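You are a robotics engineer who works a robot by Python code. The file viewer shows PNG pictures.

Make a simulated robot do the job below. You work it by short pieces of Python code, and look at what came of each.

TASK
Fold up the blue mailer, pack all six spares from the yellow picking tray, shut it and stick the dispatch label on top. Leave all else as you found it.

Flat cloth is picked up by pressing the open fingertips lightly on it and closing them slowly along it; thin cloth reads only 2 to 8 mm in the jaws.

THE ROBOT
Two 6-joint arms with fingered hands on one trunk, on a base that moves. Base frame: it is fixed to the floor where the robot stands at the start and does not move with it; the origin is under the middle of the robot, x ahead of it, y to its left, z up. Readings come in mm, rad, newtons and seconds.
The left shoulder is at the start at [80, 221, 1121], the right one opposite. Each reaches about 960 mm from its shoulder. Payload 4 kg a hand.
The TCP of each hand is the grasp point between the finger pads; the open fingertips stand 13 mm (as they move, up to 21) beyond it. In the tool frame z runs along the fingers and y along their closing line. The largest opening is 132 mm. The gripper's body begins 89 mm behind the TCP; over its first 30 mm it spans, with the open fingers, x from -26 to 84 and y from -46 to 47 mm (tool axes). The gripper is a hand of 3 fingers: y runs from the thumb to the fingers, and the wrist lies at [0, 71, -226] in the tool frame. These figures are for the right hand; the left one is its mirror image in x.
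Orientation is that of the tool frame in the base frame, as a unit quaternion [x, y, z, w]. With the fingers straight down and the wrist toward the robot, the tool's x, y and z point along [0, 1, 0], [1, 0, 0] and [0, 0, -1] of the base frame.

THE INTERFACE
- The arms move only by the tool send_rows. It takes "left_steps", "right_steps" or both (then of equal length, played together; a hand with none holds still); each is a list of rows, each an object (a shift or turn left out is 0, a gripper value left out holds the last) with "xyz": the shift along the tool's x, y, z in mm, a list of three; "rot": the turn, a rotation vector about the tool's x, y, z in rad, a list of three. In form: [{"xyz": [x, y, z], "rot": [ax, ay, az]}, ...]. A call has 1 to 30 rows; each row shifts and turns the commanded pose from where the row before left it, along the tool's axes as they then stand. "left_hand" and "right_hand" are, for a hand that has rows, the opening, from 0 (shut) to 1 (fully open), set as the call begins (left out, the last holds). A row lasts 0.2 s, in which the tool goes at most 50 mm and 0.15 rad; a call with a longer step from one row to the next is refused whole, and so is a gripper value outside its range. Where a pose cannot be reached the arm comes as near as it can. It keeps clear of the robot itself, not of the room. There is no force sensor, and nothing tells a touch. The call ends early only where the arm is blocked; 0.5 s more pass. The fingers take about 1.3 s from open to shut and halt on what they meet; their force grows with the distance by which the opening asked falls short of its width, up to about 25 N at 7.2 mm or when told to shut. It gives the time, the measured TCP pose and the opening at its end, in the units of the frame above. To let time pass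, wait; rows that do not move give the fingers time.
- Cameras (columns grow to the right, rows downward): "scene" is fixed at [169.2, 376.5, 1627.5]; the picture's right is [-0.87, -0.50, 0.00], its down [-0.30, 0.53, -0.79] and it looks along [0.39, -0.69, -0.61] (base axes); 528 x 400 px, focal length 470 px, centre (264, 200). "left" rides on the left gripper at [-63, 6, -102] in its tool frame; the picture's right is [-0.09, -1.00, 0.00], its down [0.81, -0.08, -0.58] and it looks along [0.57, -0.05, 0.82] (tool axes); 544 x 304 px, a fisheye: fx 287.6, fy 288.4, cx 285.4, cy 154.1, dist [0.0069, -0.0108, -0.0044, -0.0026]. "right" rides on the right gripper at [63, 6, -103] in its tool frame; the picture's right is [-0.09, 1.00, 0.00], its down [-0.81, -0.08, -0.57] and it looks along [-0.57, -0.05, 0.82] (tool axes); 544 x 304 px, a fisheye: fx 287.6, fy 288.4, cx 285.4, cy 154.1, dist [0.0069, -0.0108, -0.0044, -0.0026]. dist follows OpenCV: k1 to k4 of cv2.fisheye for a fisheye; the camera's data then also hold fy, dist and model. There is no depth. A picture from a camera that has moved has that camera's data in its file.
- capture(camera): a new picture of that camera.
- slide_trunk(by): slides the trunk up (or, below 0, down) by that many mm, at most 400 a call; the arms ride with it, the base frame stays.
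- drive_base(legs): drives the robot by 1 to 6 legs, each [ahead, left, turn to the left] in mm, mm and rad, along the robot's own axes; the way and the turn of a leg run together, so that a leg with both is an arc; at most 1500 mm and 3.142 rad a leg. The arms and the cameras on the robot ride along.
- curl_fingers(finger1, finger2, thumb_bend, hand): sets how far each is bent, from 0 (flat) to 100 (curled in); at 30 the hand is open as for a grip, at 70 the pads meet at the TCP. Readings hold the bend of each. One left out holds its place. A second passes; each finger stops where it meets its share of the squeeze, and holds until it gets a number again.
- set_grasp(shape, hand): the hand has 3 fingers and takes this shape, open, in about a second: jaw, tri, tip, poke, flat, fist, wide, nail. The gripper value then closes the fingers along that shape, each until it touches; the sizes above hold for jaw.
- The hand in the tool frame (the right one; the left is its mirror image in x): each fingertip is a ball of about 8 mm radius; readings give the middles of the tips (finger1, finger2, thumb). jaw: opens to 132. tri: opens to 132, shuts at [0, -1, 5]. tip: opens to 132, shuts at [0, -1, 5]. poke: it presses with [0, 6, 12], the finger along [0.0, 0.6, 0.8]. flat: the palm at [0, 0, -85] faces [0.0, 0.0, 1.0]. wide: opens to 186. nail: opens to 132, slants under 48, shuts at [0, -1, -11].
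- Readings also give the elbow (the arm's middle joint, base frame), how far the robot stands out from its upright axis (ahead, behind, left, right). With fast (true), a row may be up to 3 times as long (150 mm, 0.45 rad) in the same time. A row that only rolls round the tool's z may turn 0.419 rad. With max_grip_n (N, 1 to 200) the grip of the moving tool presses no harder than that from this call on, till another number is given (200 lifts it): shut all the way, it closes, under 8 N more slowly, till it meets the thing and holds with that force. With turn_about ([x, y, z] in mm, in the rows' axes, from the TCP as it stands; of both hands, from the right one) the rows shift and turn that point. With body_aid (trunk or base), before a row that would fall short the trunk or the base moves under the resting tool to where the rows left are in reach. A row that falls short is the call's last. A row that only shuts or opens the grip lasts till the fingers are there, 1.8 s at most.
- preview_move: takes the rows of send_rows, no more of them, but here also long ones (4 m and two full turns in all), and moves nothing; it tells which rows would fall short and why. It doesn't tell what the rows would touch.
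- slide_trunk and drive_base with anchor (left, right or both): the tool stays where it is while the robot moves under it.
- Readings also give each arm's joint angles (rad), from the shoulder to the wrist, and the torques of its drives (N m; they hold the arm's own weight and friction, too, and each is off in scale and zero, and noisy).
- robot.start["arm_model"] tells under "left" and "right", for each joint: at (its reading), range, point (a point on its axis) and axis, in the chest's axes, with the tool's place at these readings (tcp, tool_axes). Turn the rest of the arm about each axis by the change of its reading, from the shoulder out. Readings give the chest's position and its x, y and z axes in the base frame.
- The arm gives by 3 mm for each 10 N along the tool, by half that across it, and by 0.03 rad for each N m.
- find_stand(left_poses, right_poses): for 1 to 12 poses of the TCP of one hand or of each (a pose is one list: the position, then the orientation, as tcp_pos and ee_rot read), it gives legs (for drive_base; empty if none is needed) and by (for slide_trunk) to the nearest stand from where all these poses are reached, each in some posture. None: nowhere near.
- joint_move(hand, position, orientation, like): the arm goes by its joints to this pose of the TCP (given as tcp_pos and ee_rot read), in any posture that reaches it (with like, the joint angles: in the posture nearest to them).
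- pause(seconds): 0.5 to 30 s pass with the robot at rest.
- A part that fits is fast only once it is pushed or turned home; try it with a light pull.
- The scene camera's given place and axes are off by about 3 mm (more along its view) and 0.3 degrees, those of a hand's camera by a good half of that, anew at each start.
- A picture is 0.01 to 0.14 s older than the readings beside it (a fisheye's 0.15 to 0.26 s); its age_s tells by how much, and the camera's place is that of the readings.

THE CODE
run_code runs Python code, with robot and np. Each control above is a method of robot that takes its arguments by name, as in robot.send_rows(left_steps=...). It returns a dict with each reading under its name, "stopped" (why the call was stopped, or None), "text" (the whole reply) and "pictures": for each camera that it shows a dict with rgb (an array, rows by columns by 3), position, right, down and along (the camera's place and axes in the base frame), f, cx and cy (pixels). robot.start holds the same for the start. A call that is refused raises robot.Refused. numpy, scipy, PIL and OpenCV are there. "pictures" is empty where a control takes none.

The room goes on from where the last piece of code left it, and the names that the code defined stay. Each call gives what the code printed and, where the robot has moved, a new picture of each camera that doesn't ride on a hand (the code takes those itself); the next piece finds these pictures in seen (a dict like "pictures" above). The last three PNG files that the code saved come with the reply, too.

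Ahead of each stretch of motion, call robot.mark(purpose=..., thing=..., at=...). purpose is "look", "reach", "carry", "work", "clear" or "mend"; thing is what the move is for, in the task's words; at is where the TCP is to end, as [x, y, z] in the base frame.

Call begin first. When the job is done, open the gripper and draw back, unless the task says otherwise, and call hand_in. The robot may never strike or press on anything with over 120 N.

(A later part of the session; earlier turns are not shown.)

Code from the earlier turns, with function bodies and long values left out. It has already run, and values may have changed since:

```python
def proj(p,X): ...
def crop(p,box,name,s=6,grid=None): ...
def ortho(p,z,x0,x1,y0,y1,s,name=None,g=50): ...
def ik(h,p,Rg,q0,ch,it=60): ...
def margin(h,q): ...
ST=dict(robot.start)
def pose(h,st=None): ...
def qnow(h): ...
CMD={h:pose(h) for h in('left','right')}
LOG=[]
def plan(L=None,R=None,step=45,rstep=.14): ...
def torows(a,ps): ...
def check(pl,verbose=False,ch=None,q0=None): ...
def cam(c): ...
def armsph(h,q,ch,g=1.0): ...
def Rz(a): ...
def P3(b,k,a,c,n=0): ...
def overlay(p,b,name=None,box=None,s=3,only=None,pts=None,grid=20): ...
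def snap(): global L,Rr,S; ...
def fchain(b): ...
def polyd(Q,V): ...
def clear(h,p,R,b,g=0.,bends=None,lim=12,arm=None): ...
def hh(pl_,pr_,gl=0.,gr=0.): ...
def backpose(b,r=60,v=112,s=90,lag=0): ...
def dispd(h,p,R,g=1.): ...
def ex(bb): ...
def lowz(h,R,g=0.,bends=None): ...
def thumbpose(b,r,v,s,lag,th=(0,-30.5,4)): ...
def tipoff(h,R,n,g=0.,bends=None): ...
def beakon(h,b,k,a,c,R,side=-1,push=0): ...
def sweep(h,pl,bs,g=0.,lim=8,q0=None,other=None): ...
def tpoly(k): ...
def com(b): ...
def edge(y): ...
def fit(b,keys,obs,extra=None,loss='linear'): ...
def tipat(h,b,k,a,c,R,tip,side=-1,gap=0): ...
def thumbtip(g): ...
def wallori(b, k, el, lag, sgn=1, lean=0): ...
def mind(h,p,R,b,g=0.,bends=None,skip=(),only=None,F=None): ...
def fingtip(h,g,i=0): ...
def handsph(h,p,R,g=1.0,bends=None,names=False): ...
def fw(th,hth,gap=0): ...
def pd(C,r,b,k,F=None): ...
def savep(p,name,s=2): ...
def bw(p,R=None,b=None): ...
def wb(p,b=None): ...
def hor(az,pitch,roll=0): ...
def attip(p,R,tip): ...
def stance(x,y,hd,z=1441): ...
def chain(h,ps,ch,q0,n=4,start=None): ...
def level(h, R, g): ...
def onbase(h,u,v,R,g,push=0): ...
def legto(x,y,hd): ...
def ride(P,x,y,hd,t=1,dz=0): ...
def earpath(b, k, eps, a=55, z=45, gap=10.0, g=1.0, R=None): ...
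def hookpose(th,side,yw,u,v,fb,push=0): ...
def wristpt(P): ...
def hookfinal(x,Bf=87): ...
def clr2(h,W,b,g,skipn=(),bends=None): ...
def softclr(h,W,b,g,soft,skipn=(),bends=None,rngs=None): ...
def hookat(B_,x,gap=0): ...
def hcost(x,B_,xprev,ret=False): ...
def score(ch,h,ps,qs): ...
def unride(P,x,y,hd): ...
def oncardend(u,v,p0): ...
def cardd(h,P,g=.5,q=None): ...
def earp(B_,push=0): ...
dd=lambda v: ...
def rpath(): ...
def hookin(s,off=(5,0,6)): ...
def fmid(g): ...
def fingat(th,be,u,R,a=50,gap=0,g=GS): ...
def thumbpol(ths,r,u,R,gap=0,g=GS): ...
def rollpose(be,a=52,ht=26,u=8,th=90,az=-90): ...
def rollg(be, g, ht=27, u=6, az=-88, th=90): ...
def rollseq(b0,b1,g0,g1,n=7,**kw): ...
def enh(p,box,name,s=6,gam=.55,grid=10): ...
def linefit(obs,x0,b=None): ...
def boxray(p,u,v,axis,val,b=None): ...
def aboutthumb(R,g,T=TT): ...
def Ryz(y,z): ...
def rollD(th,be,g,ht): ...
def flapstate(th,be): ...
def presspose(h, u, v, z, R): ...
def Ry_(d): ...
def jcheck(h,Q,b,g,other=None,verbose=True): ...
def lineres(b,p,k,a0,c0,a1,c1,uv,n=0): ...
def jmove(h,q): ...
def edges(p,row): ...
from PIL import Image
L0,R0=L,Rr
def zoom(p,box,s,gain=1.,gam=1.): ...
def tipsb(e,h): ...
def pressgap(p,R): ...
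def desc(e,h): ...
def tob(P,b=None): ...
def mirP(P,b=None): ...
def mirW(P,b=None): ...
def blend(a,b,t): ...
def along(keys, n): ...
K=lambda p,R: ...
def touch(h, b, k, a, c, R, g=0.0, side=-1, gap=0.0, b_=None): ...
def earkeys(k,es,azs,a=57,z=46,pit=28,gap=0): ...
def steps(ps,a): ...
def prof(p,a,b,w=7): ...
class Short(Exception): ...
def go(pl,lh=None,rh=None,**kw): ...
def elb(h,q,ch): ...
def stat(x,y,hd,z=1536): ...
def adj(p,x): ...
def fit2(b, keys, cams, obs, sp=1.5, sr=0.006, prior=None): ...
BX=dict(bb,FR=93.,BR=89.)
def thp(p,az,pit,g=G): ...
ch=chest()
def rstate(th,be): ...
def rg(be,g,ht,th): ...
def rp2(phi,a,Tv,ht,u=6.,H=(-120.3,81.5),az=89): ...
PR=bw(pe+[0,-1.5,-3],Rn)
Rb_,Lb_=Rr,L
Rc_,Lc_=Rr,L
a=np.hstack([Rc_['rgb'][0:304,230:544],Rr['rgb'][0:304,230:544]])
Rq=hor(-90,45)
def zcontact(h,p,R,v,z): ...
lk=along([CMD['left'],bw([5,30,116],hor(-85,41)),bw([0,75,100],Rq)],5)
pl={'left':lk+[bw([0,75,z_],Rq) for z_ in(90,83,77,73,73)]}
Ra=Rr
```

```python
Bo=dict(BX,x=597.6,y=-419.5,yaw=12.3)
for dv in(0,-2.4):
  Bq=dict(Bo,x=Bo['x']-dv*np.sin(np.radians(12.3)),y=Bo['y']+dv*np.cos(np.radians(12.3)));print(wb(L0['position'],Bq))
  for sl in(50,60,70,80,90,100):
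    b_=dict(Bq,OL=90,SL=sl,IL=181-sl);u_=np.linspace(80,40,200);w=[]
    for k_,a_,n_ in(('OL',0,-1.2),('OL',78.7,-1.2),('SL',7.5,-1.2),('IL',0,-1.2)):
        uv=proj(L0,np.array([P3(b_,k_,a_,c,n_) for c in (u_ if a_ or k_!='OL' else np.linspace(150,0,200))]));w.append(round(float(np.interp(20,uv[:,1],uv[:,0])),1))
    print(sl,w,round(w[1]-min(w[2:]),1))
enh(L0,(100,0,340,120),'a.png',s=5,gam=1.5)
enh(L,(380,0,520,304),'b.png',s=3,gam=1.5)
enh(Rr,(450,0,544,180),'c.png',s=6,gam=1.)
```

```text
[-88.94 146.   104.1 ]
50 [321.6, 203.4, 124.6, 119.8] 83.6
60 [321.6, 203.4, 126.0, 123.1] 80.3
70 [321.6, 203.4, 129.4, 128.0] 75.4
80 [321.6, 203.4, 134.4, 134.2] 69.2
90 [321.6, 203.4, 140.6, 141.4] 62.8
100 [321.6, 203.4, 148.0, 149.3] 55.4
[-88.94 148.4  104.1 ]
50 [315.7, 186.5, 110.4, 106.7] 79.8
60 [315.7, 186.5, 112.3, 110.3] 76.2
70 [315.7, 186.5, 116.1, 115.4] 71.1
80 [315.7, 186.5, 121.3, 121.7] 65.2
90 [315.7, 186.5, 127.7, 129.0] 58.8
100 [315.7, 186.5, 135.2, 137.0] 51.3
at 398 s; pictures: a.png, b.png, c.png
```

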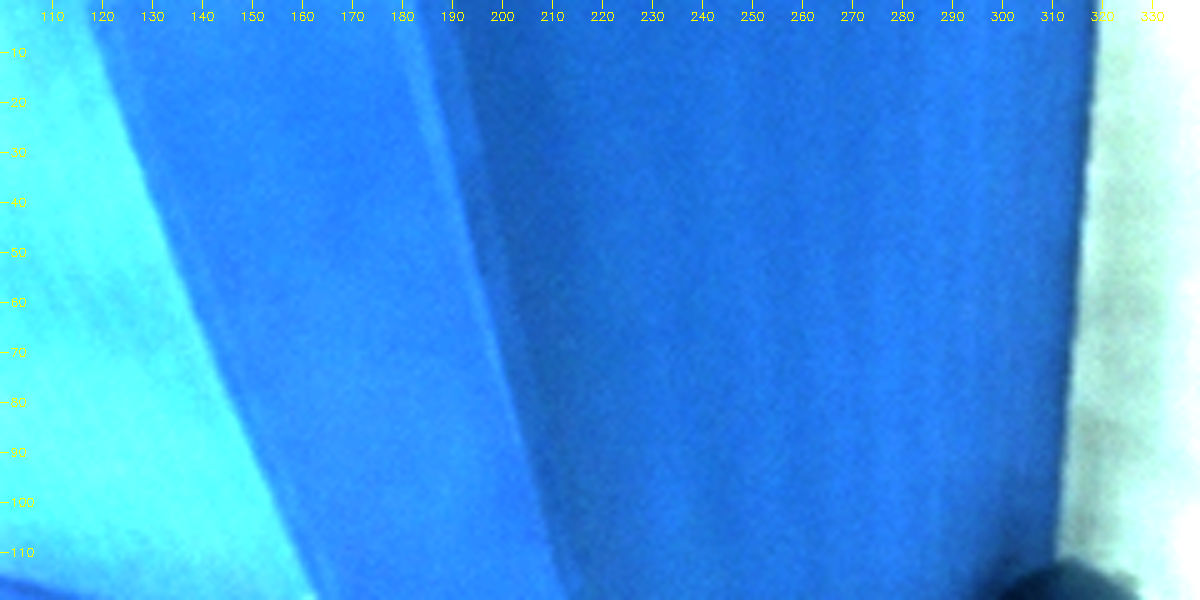

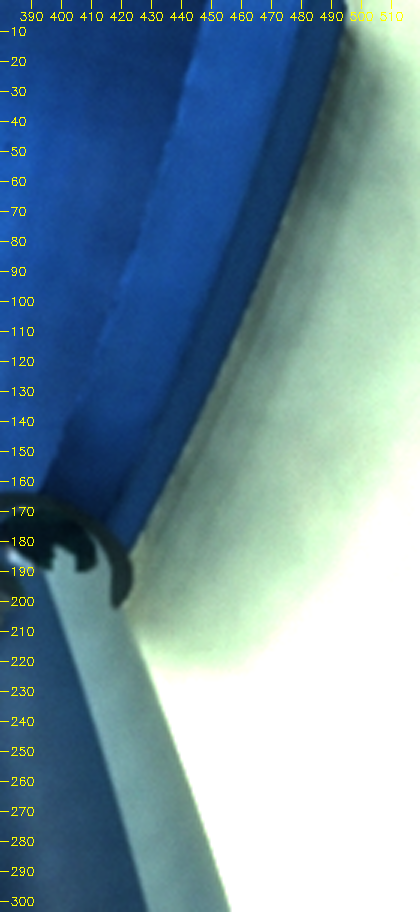

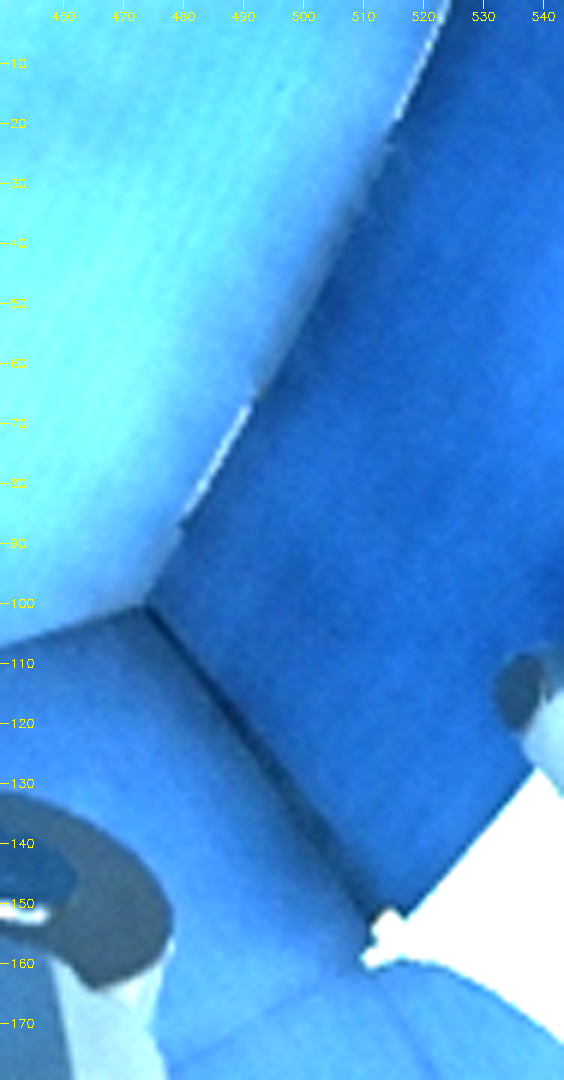

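```python
pR,RR=tob(PR)
rk=[bw(pR+[-4,-3,28],RR),bw(pR+[-6,-4,55],Ry_(-14)@hor(88,68)),bw([0,-118,112],Ry_(-7)@hor(87,66))]
rk2=along([rk[-1],bw([8,-75,115],hor(85,62)),bw([20,0,85],hor(82,48)),bw([34,60,45],hor(80,37)),bw([38,85,27],hor(80,35))],8)
LP=lambda z_:bw([-40,75,z_],Rq)
lk=[bw([0,75,97],Rq),bw([-20,75,99],Rq),LP(97)]
lk2=[LP(90),LP(85.5)]+[LP(85.5)]*6
q=qnow('right');q2=qnow('left')
for P,Q,g_ in zip(rk+rk2+[bw([40,106,25],hor(80,35))],lk+lk2+[LP(83)],[.22]*3+[.15,.1,.1]+[0]*6):
    q,e=ik('right',*P,q,ch);q2,e2=ik('left',*Q,q2,ch);C,r_=armsph('left',q2,ch,0.);C2,r2=armsph('right',q,ch,g_)
    print(wb(P[0]).round(),'m%.2f'%margin('right',q),clear('right',*P,BX,g_,lim=12,arm=q),hh(Q,P,0.,g_),(np.linalg.norm(C[:,None]-C2,axis=2)-r_[:,None]-r2).min().round(),clear('left',*Q,BX,0.,lim=-3))
print(steps(rk,CMD['right']),steps(rk2,rk[-1]))
print(robot.preview_move(right_steps=torows(CMD['right'],rk+rk2),left_steps=torows(CMD['left'],lk+lk2))['text'])
```

```text
[  -0. -130.   71.] m0.47 ['FR:f1tip 9i', 'BR:f2tip 10i', 'OR:f2tip 11i', 'SR:f2tip 3i', 'IR:f2tip 3o'] (154, 'f1m', 'f2m') 154.0 []
[  -2. -131.   98.] m0.31 [] (155, 'f2m', 'f1m') 155.0 []
[   0. -118.  112.] m0.18 [] (144, 'f2m', 'f1m') 144.0 []
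[  5. -90. 114.] m0.13 [] (123, 'f2m', 'f1m') 123.0 []
[ 10. -62. 110.] m0.15 [] (102, 'f2m', 'f1d') 102.0 []
[ 14. -36.  99.] m0.23 [] (78, 'f2m', 'f1d') 78.0 []
[ 18. -10.  89.] m0.33 [] (63, 'f2m', 'f1m') 63.0 []
[23. 15. 75.] m0.44 [] (47, 'f2d', 'f1m') 47.0 []
[29. 38. 59.] m0.57 [] (37, 'f2tip', 'f1m') 37.0 []
[34. 62. 44.] m0.70 [] (33, 'f2d', 'f1p') 33.0 []
[38. 85. 27.] m0.83 ['base:thm 9i', 'table:thm 11'] (30, 'f2d', 'cam') 30.0 []
[ 40. 106.  25.] m0.76 ['base:thm 7i', 'BL:f1tip 4i', 'OL:f1tip 7i', 'IL:f1tip -1o', 'table:thm 9'] (9, 'f2d', 'cam') 9.0 ['OL:thm -3i', 'SL:thm -5o', 'IL:thm -5o']
(np.float64(28.4), np.float64(0.127)) (np.float64(28.8), np.float64(0.092))
every row is in reach
left fingertips at the last pose, as now bent (base frame): [[536.0, -348.0, 965.0], [559.0, -354.0, 966.0], [548.0, -350.0, 973.0]]
right fingertips at the last pose, as now bent (base frame): [[621.0, -327.0, 925.0], [643.0, -337.0, 925.0], [622.0, -358.0, 888.0]]
at 400 s; pictures: scene
```

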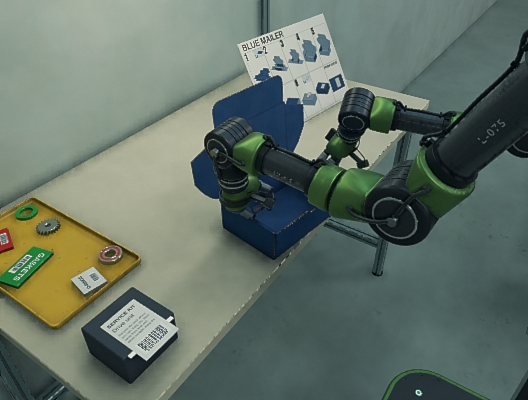

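```python
rk=[bw(pR+[-4,0,28],RR),bw(pR+[-6,0,55],Ry_(-14)@hor(88,68)),bw([0,-116,112],Ry_(-7)@hor(87,65))]
rk2=along([rk[-1],bw([8,-75,115],hor(85,60)),bw([20,0,85],hor(84,48)),bw([32,60,45],hor(84,37)),bw([36,85,26],hor(84,35))],8)
LP=lambda z_:bw([-40,83,z_],Rq)
lk=[bw([0,75,97],Rq),bw([-20,79,101],Rq),LP(99)]
lk2=[LP(92),LP(87.5)]+[LP(87.5)]*6
print(hh(LP(85),bw([36,107,25],hor(84,35))),clear('right',*bw([36,107,25],hor(84,35)),BX,0.,lim=15),steps(lk,CMD['left']))
robot.mark(purpose='mend',thing='left inner wall of the blue mailer',at=[float(x) for x in rk2[-1][0]])
go({'left':lk,'right':rk});go({'left':lk2,'right':rk2},rh=0.);snap()
overlay(Rr,BX,'b.png',s=2);Image.fromarray(zoom(Rr,(0,0,544,304),2,1.8,.8)).save('r.png');Image.fromarray(zoom(L,(0,0,544,304),2,1.8,.8)).save('l.png')
```

```text
(21, 'f2d', 'cam') ['base:thm 7i', 'B:box 14i', 'BL:f1tip 4i', 'lid:box 9i', 'OL:f1tip 7i', 'SL:f1m 12i', 'IL:f1tip -1o', 'table:thm 9'] (np.float64(24.0), np.float64(0.0))
left tcp [ 551.9 -339.7  980.1] dev [ 1.9 -3.3 -1.7] rotdev [-0.006, -0.001, 0.002] grip 0.0 q [-0.01  0.22  1.5   0.09 -1.72 -1.67]
right tcp [ 550.3 -538.9  995.4] dev [-1.3  0.5  0.6] rotdev [-0.002, 0.004, -0.002] grip 26.9 q [-0.23  0.17  1.67 -0.29 -1.82 -1.23]
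left tcp [ 549.8 -337.9  968.9] dev [-0.2 -1.5 -1.4] rotdev [-0.006, -0.002, 0.005] grip 0.0 q [-0.01  0.22  1.47  0.09 -1.69 -1.67]
right tcp [ 622.3 -348.6  907.9] dev [-2.7  0.2 -0.9] rotdev [-0.003, 0.002, 0.001] grip 0.0 q [-0.35  0.45  0.88  0.23 -1.2  -1.06]
at 409 s; pictures: scene, b.png, r.png, l.png
```

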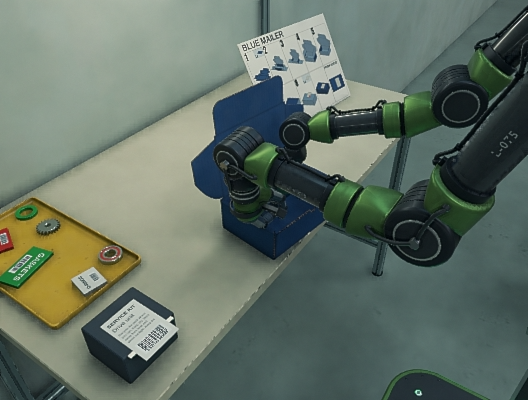

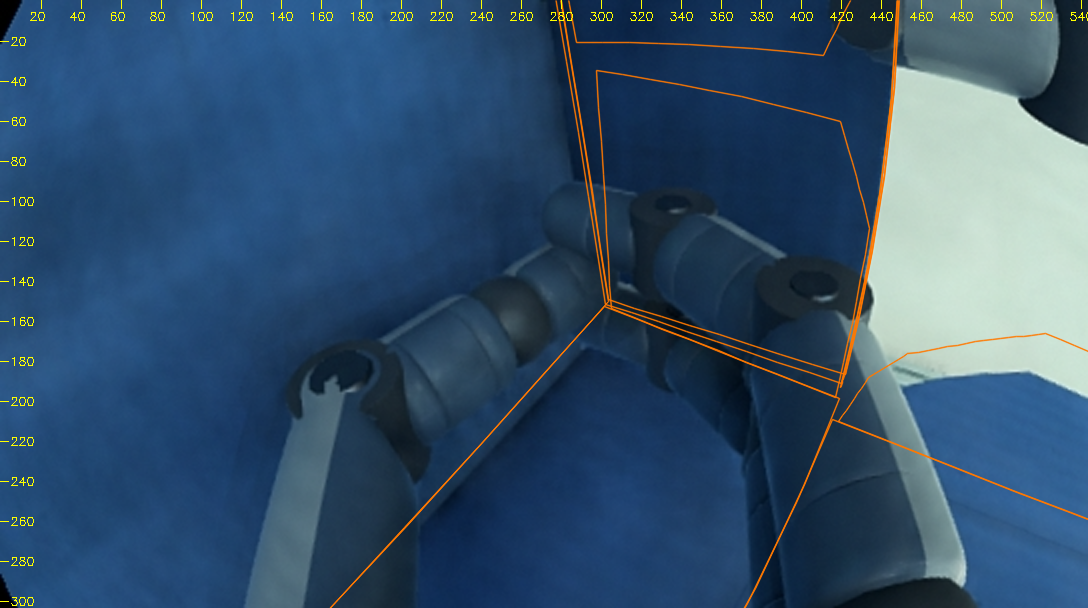

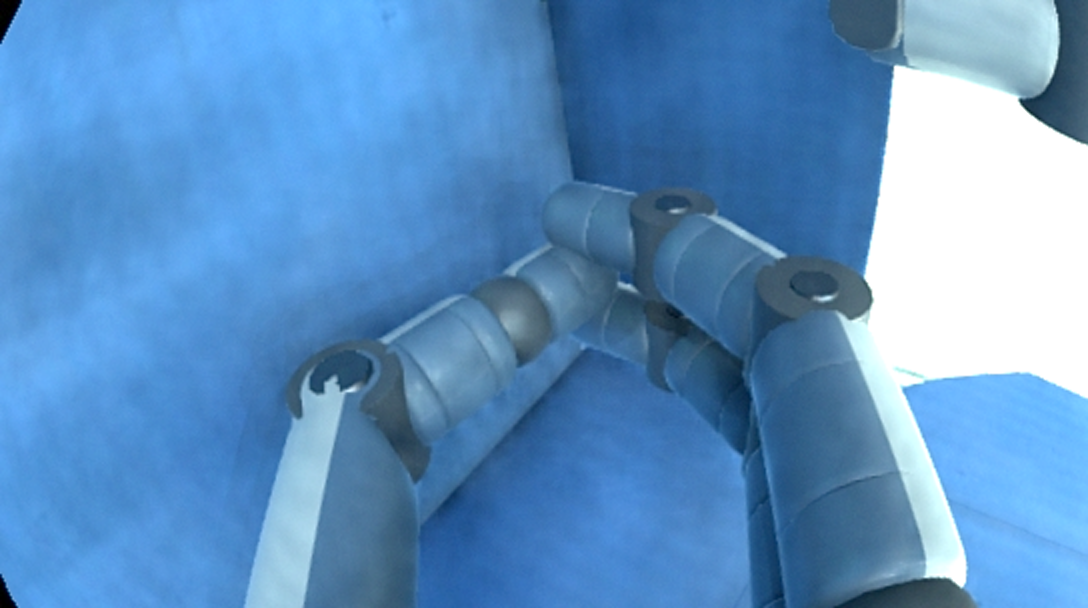

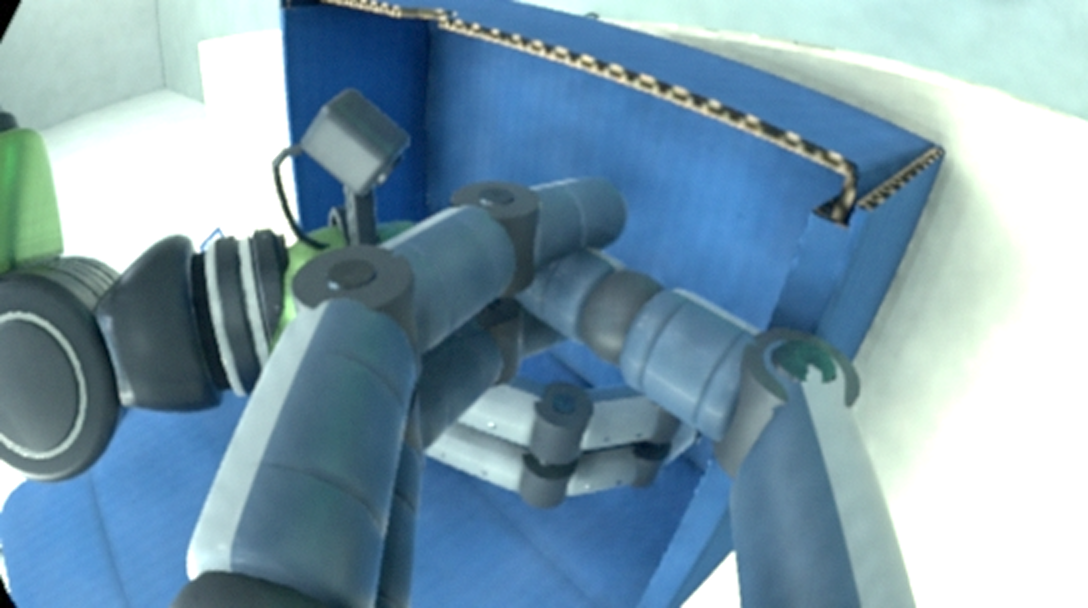

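```python
print([boxray(Rr,*uv,2,1.2) for uv in[(274,10),(286,88),(291,173),(213,259)]])
for e in LOG[-5:]:
    if 'left_tcp_pos' in e: print(round(e['time']),wb(e['left_tcp_pos']).round(1),e['left_fingertips'],e['left_bend'],np.round(e['left_joint torques'],1).tolist())
print(tipsb(LOG[-1],'right'))
print([boxray(L,*uv,2,z_) for uv,z_ in[((407,107),80),((424,113),80),((471,76),0),((394,145),80)]])
enh(Rr,(240,0,320,100),'a.png',s=8,gam=1.)
```

```text
[array([-10.2, 119.5,   1.2]), array([ 32. , 118.3,   1.2]), array([ 86.9, 109.2,   1.2]), array([85.6, 37.2,  1.2])]
388 [  50.9 -130.4   83.5] [[-11.6, -1.5, 3.0], [12.8, 1.9, 4.4], [0.7, 8.9, -4.6]] [74.0, 73.0, 78.0] [0.7, 5.1, 0.8, -0.4, -2.4, -0.6, 0.2]
389 [ 22.8 -54.6 110.2] [[-11.4, -2.9, 2.2], [11.3, -0.5, 2.7], [-0.8, 5.3, -2.8]] [75.0, 74.0, 78.0] [1.1, 12.5, 0.8, 7.8, 0.4, 0.1, -0.1]
395 [ 0.9 77.2 83.2] [[-11.8, 1.6, 4.4], [11.5, 3.2, 5.0], [-0.3, 8.1, -1.3]] [73.0, 72.0, 73.0] [0.5, 1.3, 0.8, -2.1, -2.0, 1.3, 0.2]
403 [-37.5  80.1  97.3] [[-11.9, -2.2, 3.4], [12.1, 1.3, 3.9], [-0.1, 5.5, -2.3]] [74.0, 73.0, 76.0] [0.4, 11.7, 0.8, 7.2, 0.2, 0.0, -0.0]
406 [-39.9  81.5  86.1] [[-12.7, -1.2, 2.5], [12.5, 1.1, 5.5], [-0.4, 5.9, -1.6]] [74.0, 72.0, 74.0] [0.3, 12.2, 1.0, 6.8, 0.3, -0.0, -0.1]
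[[22.08 90.63 24.7 ]
 [46.14 88.02 25.39]
 [32.72 85.67 24.11]]
[array([-72.2, 124.4,  80. ]), array([-72.8, 130.2,  80. ]), array([-73.9, 130.6,   0. ]), array([-58.1, 124.2,  80. ])]
at 409 s; pictures: a.png
```

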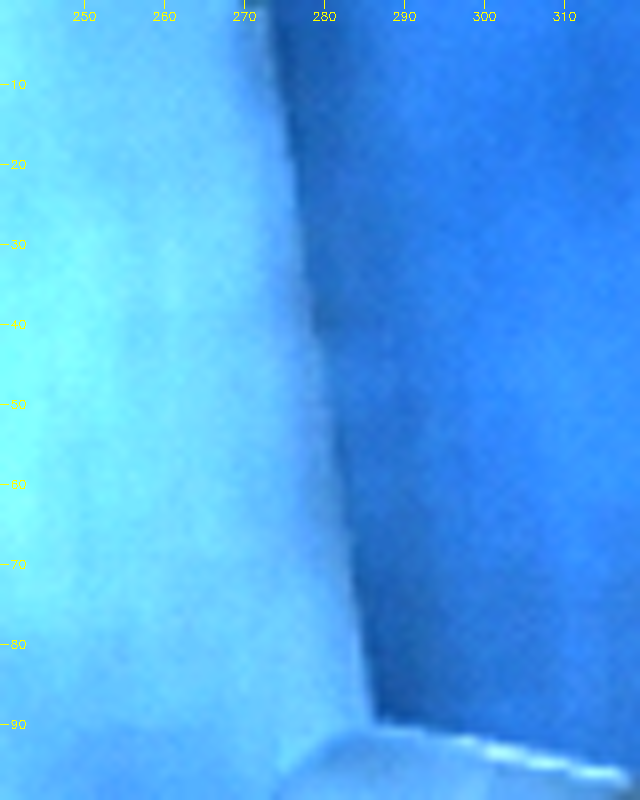

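```python
RP=lambda v:bw([36,v,26],hor(84,35))
def frc(h,base=None):
    t=np.array(ST[h+'_joint torques']);return t.round(1).tolist()
print(frc('left'),frc('right'))
robot.mark(purpose='work',thing='left inner wall of the blue mailer',at=[float(x) for x in RP(108)[0]])
go({'left':[LP(83),LP(81.5),LP(81.5),LP(81.5)],'right':[RP(96),RP(103),RP(106.5),RP(108)]});print(frc('left'),frc('right'),tipsb(LOG[-1],'right').round(1));snap();Ra=Rr;La_=L
print([boxray(Rr,*uv,2,1.2) for uv in[(274,10)]])
Image.fromarray(zoom(Rr,(0,0,544,304),2,1.8,.8)).save('r.png');Image.fromarray(zoom(L,(0,0,544,304),2,1.8,.8)).save('l.png')
```

```text
[0.3, 12.2, 1.0, 6.8, 0.3, -0.0, -0.1] [-2.8, 18.1, -0.6, 6.2, 0.3, 0.6, 0.0]
left tcp [ 550.8 -337.2  967.7] dev [ 0.8 -0.8  3.4] rotdev [0.012, -0.007, 0.004] grip 0.0 q [-0.02  0.22  1.46  0.07 -1.68 -1.67]
right tcp [ 626.3 -328.   909.1] dev [-3.  -1.8  0.3] rotdev [-0.003, 0.002, 0.001] grip 0.0 q [-0.39  0.51  0.79  0.23 -1.16 -1.03]
[1.0, 7.1, 0.6, 2.3, -0.9, 0.7, 0.0] [-3.6, 18.2, -0.6, 6.7, 0.7, 0.5, -0.1] [[ 22.1 110.7  25.5]
 [ 46.2 109.   26.6]
 [ 32.8 106.6  25.3]]
[array([ -9.9, 142.4,   1.2])]
at 414 s; pictures: scene, r.png, l.png
```

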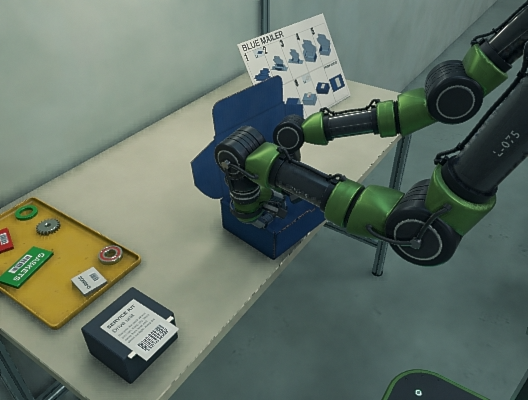

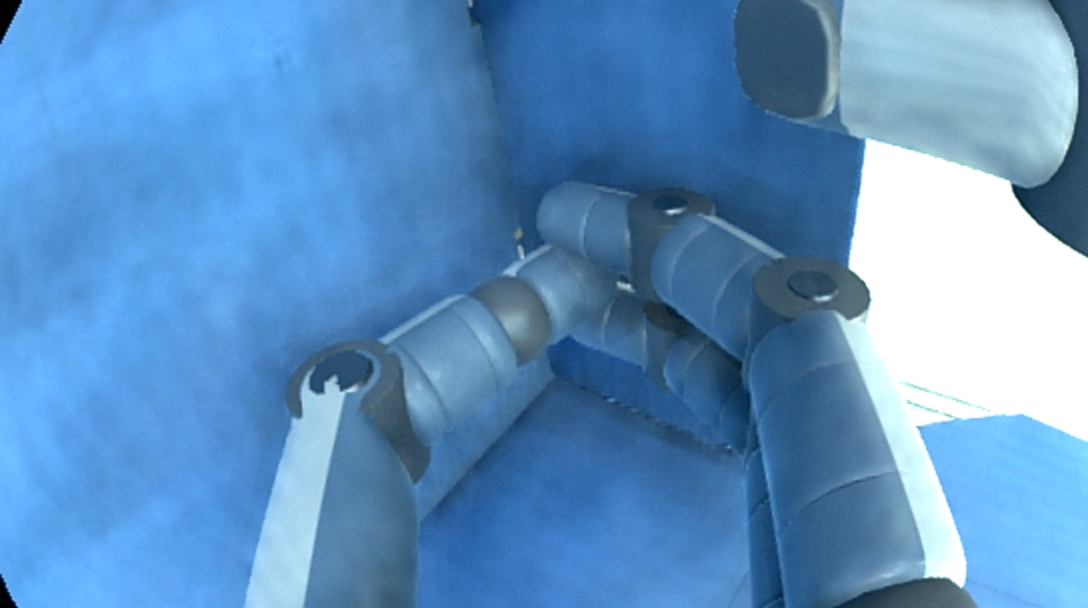

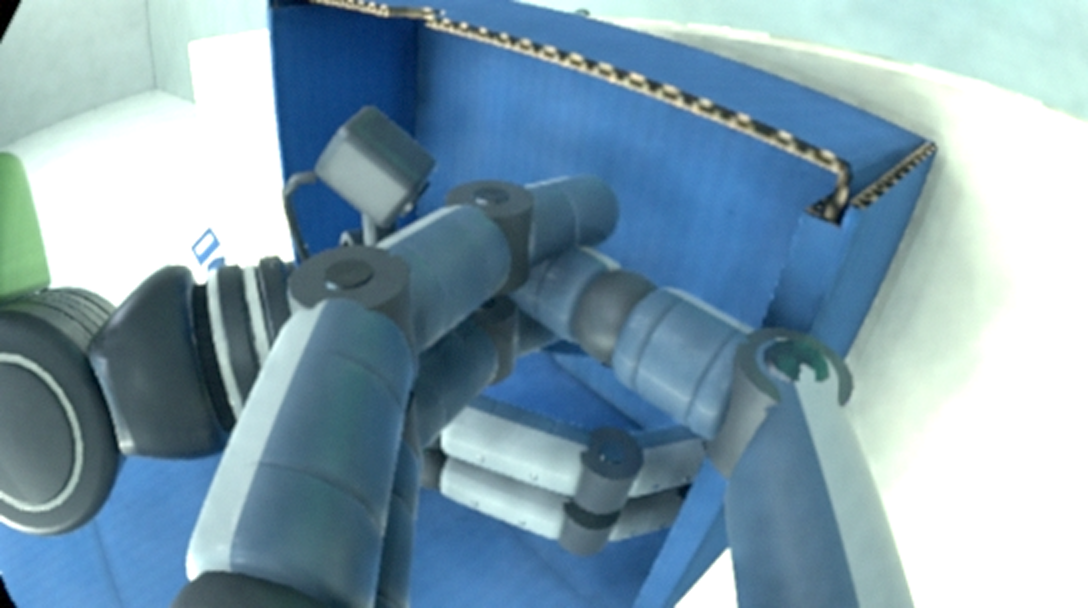

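```python
go({'left':[LP(81.5),LP(81.5),LP(75),LP(69),LP(69)],'right':[RP(109.5)]*5});print(frc('left'),frc('right'),tipsb(LOG[-1],'right').round(1),ST['left_fingertips']);snap()
Image.fromarray(np.vstack([np.hstack([zoom(p_,(215,0,265,30),12,2.5,.8) for p_ in(Ra,Rr)]),np.hstack([zoom(p_,(235,105,285,140),12,2.5,.8) for p_ in(Ra,Rr)])])).save('r.png')
Image.fromarray(np.hstack([zoom(p_,(370,50,480,170),6,1.8,.8) for p_ in(La_,L)])).save('l.png')
```

```text
left tcp [ 551.9 -335.   964.1] dev [ 1.9  1.4 12.3] rotdev [0.037, -0.021, 0.011] grip 0.0 q [-0.03  0.22  1.45  0.05 -1.67 -1.66]
right tcp [ 625.1 -325.3  911. ] dev [-4.5 -0.5  2.2] rotdev [-0.002, -0.001, 0.002] grip 0.0 q [-0.39  0.51  0.78  0.23 -1.15 -1.03]
[0.5, -1.8, 0.7, -4.2, -2.5, 1.5, 0.3] [-3.5, 19.1, -0.7, 7.1, 0.6, 0.7, 0.0] [[ 19.8 112.   27.1]
 [ 44.5 111.4  28.5]
 [ 31.1 109.1  27.2]] [[-12.0, 3.2, 4.9], [12.0, 4.8, 5.5], [0.3, 9.5, -2.2]]
at 420 s; pictures: scene, r.png, l.png
```

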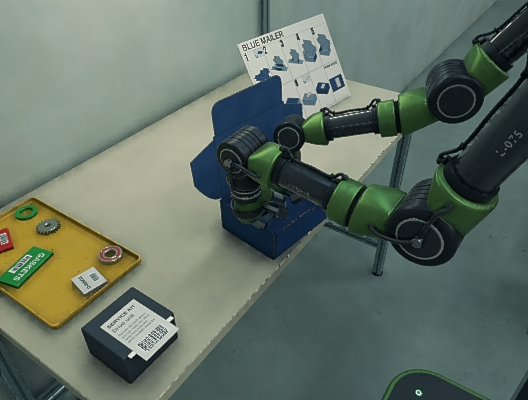

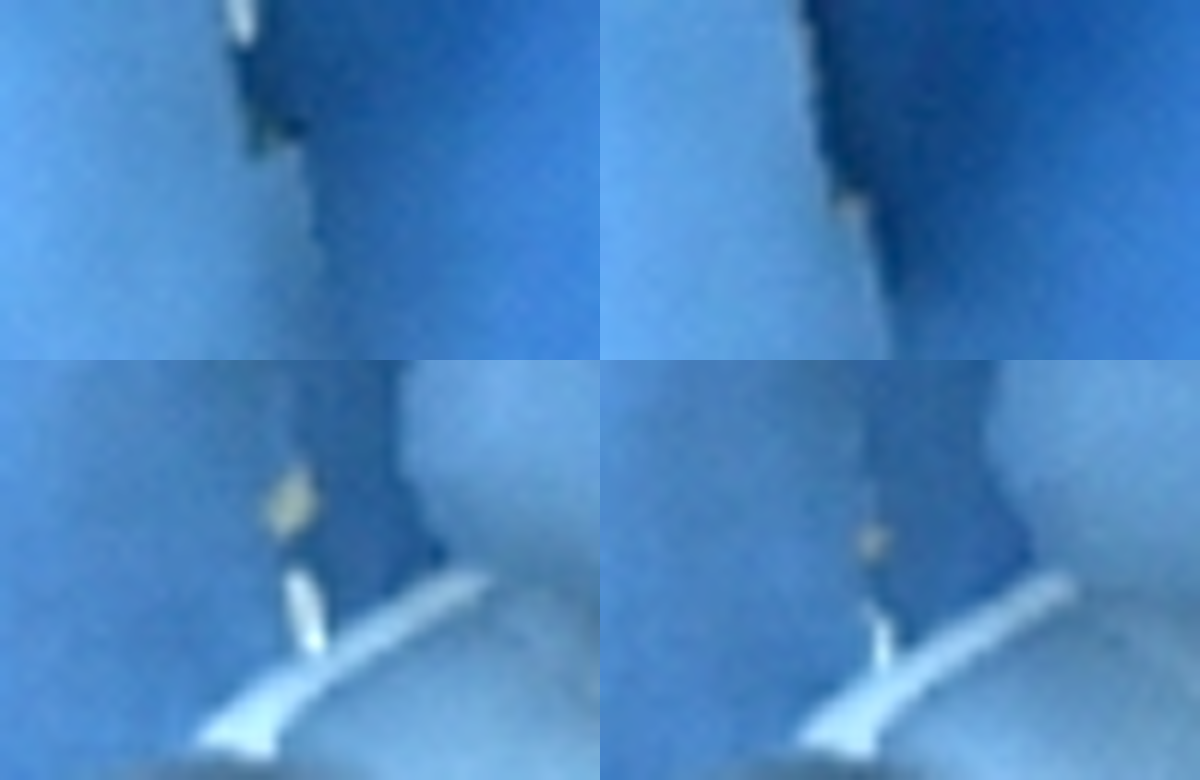

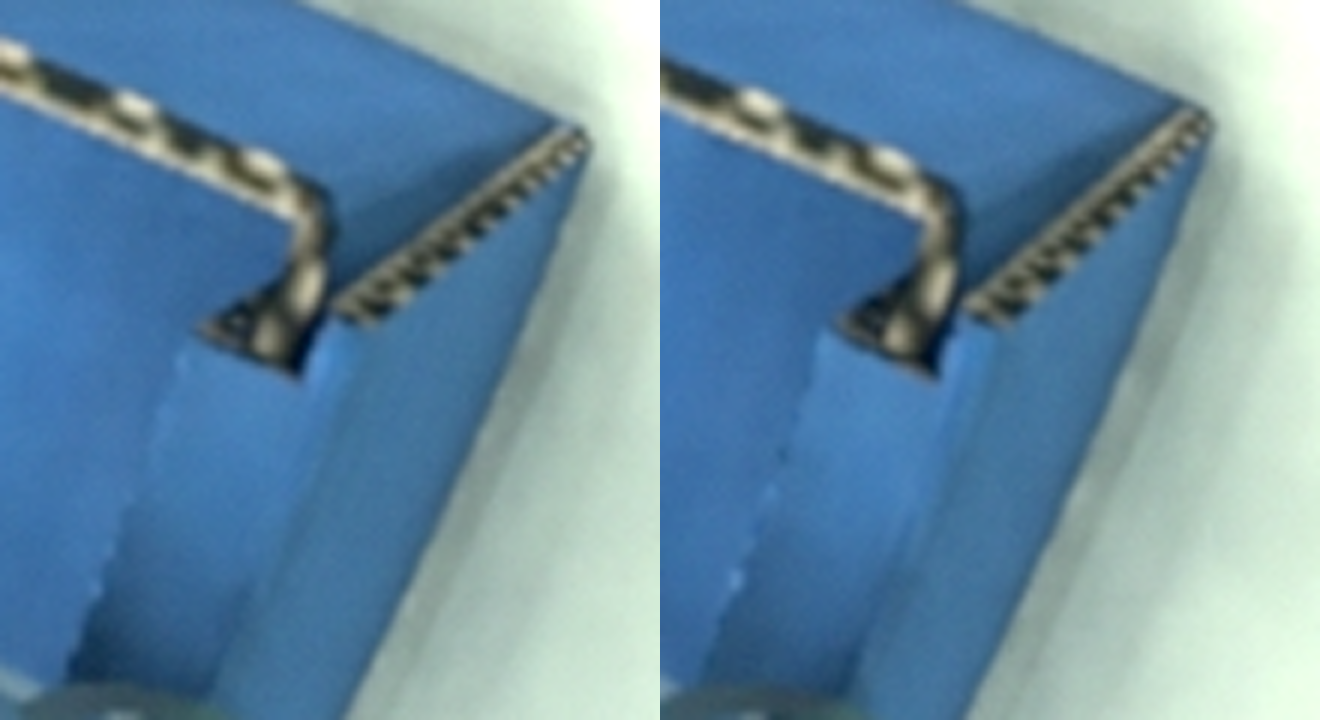

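```python
Rb_=Rr
go({'left':[LP(69),LP(67),LP(65),LP(65)],'right':[RP(112)]*4});print(frc('left'),frc('right'),tipsb(LOG[-1],'right').round(1),ST['left_fingertips']);snap()
Image.fromarray(np.vstack([np.hstack([zoom(p_,(215,0,265,30),12,2.5,.8) for p_ in(Rb_,Rr)]),np.hstack([zoom(p_,(235,105,285,140),12,2.5,.8) for p_ in(Rb_,Rr)])])).save('r.png')
```

```text
left tcp [ 552.  -335.4  963.2] dev [ 2.   1.  15.4] rotdev [0.045, -0.027, 0.015] grip 0.0 q [-0.03  0.22  1.45  0.04 -1.66 -1.65]
right tcp [ 625.6 -325.6  910.4] dev [-4.5 -3.3  1.6] rotdev [-0.002, -0.001, 0.002] grip 0.0 q [-0.39  0.52  0.77  0.23 -1.15 -1.03]
[-0.3, -6.2, 0.6, -7.2, -2.5, 1.4, 0.2] [-5.0, 20.2, -0.6, 6.7, 1.2, 0.8, -0.2] [[ 20.2 111.2  25.5]
 [ 45.  111.2  27.9]
 [ 31.6 108.9  26.6]] [[-12.0, 3.2, 4.9], [12.0, 4.8, 5.5], [0.3, 9.5, -2.2]]
at 425 s; pictures: scene, r.png
```

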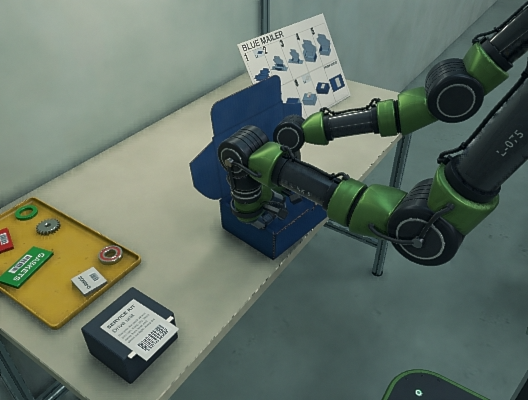

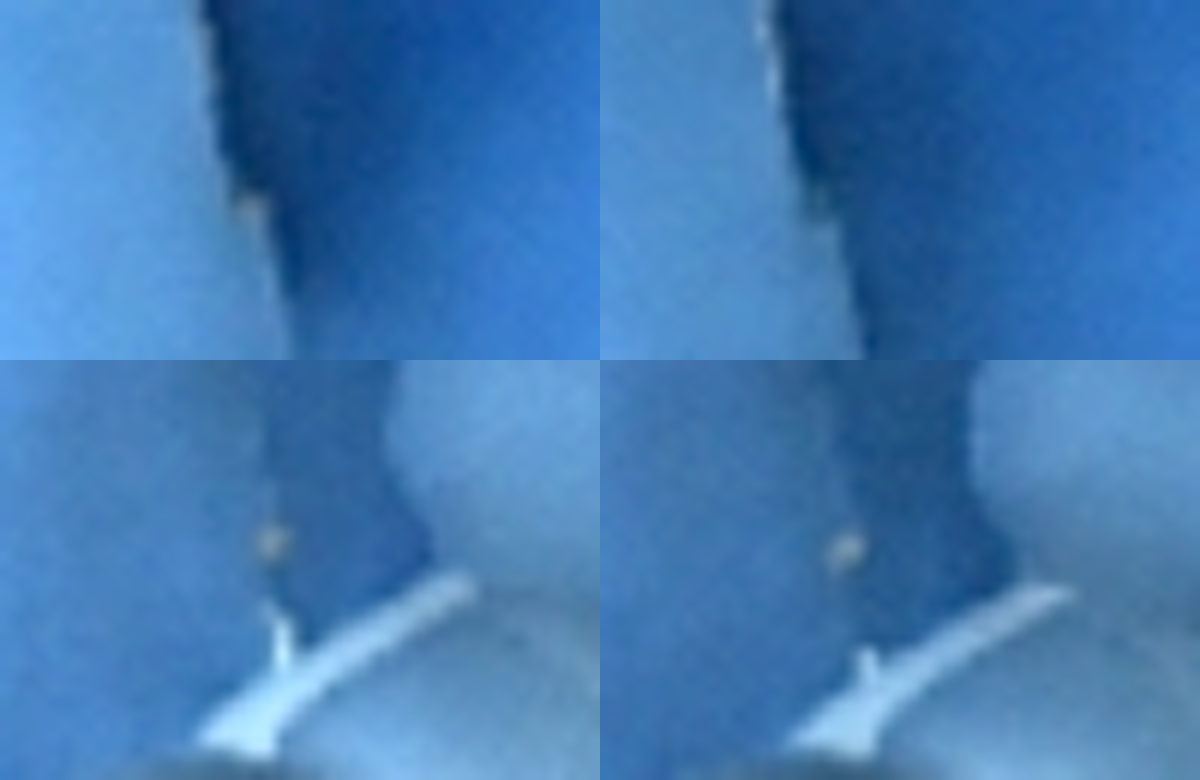

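```python
rk=[RP(100),bw([30,70,42],hor(86,35)),bw([22,35,62],hor(88,36)),bw([12,0,84],hor(90,38)),bw([6,-25,100],hor(90,40))]
lk=[LP(65),LP(75),LP(88),LP(100),LP(104)]
print([hh(a,b_) for a,b_ in zip(lk,rk)])
robot.mark(purpose='clear',thing='left wall of the blue mailer',at=[float(x) for x in rk[-1][0]])
go({'left':lk,'right':rk});snap()
Image.fromarray(zoom(Rr,(0,0,544,304),2,1.8,.8)).save('r.png');Image.fromarray(zoom(L,(0,0,544,304),2,1.8,.8)).save('l.png')
```

```text
[(26, 'f2m', 'cam'), (30, 'f2d', 'f1m'), (41, 'f2tip', 'f1m'), (66, 'f2d', 'f1m'), (86, 'f2m', 'f1m')]
left tcp [ 549.9 -337.3  984.1] dev [-0.1 -0.9 -2.7] rotdev [-0.008, 0.0, 0.006] grip 0.0 q [-0.01  0.22  1.51  0.09 -1.74 -1.67]
right tcp [ 572.2 -450.3  985. ] dev [-2.5  0.9  2.2] rotdev [-0.002, 0.001, 0.003] grip 0.0 q [-0.19  0.24  1.45  0.16 -1.64 -1.24]
at 430 s; pictures: scene, r.png, l.png
```

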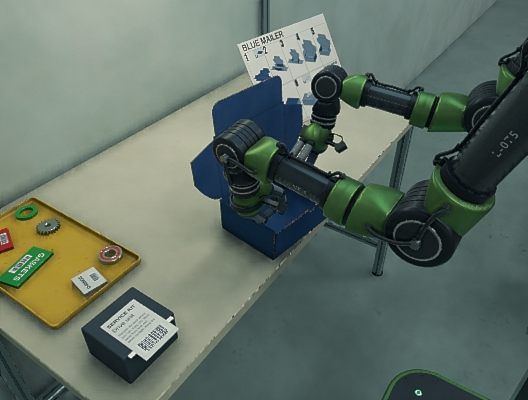

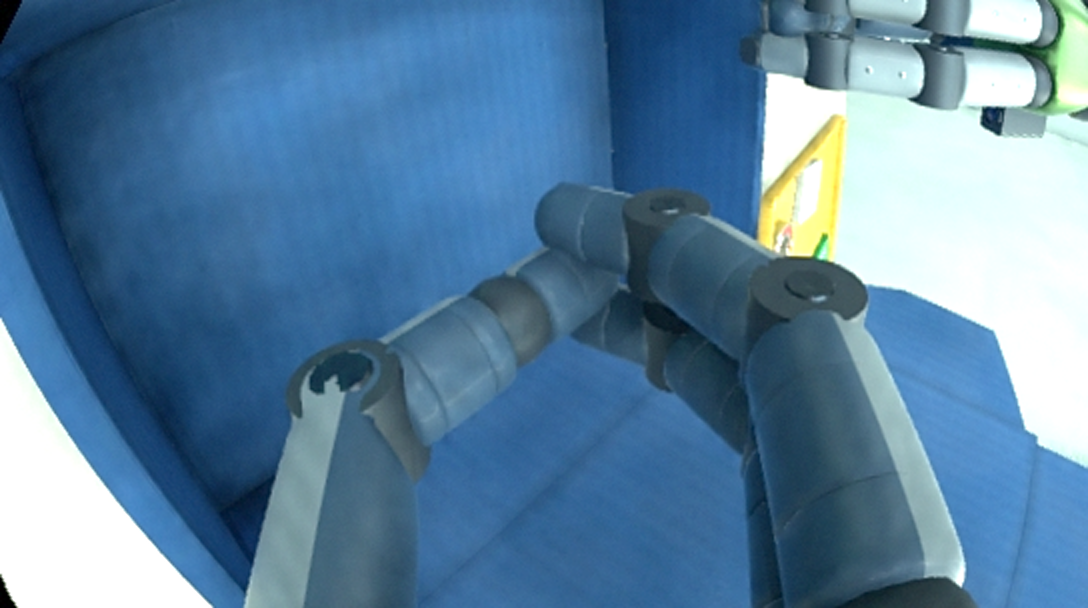

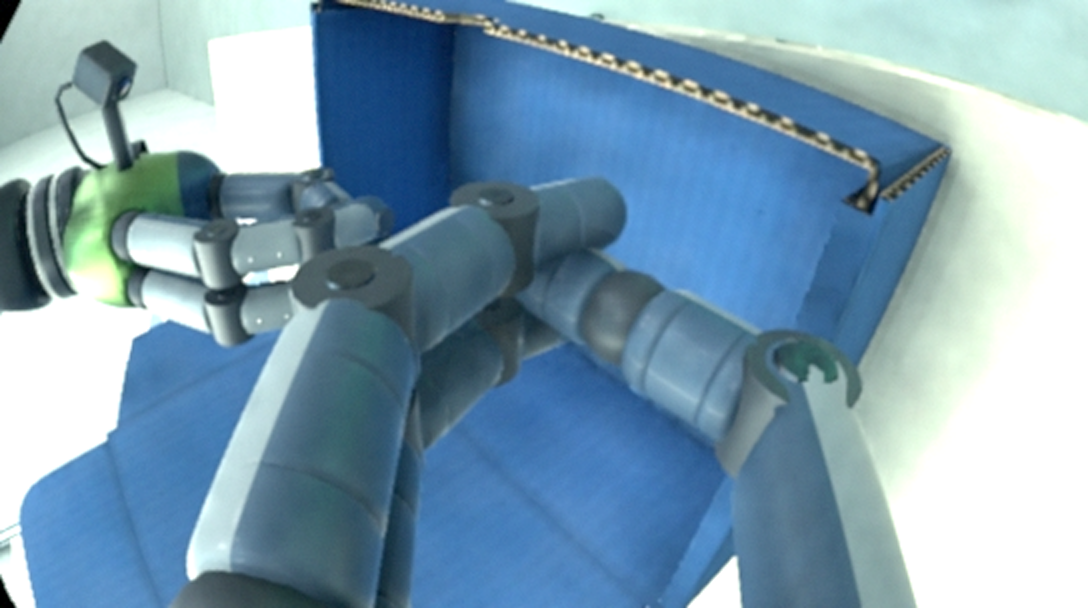

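```python
def stack(c,n=5):
    ps=[cam(c) for _ in range(n)];p=dict(ps[0]);p['rgb']=np.mean([q['rgb'] for q in ps],0).round().astype(np.uint8);return p
S5=stack('scene')
crop(S5,(0,185,160,340),'a.png',s=7,grid=10)
ortho(S5,893,760,1220,-200,140,2.5,'b.png')
obs=[(0,'base',81,-119,1.2,110,255),(0,'base',-81,-119,1.2,9,40),(0,'lid',160,116.5,1.2,517,217),(1,'OL',0,81.5,-1.2,474,75.5),(1,'OL',78.7,81.5,-1.2,442,100),(1,'OR',78.7,-81.5,-1.2,156,2),(1,'lid',160,-116.5,1.2,54,219),(2,'OL',0,81.5,-1.2,274.5,258.5),(2,'OL',0,-81.5,-1.2,222,228.5)]
bb,cs=fit2(BX,['x','y','yaw','lid'],[Rr,L,S5],obs)
overlay(S5,bb,'c.png',box=(180,60,390,280),s=5)
```

```text
{'x': 581.8, 'y': -424.5, 'yaw': -11.5, 'lid': -1.3} res [1.5 3.4 0.3 1.8 0.5 1.8 0.3 1.2 0.8] cam [[-1.084, -1.281, 5.603, -0.006, 0.001, -0.0], [0.772, 0.944, 2.274, -0.002, 0.001, 0.007], [0.192, 0.176, -0.06, 0.003, -0.003, 0.002]]
at 435 s; pictures: a.png, b.png, c.png
```

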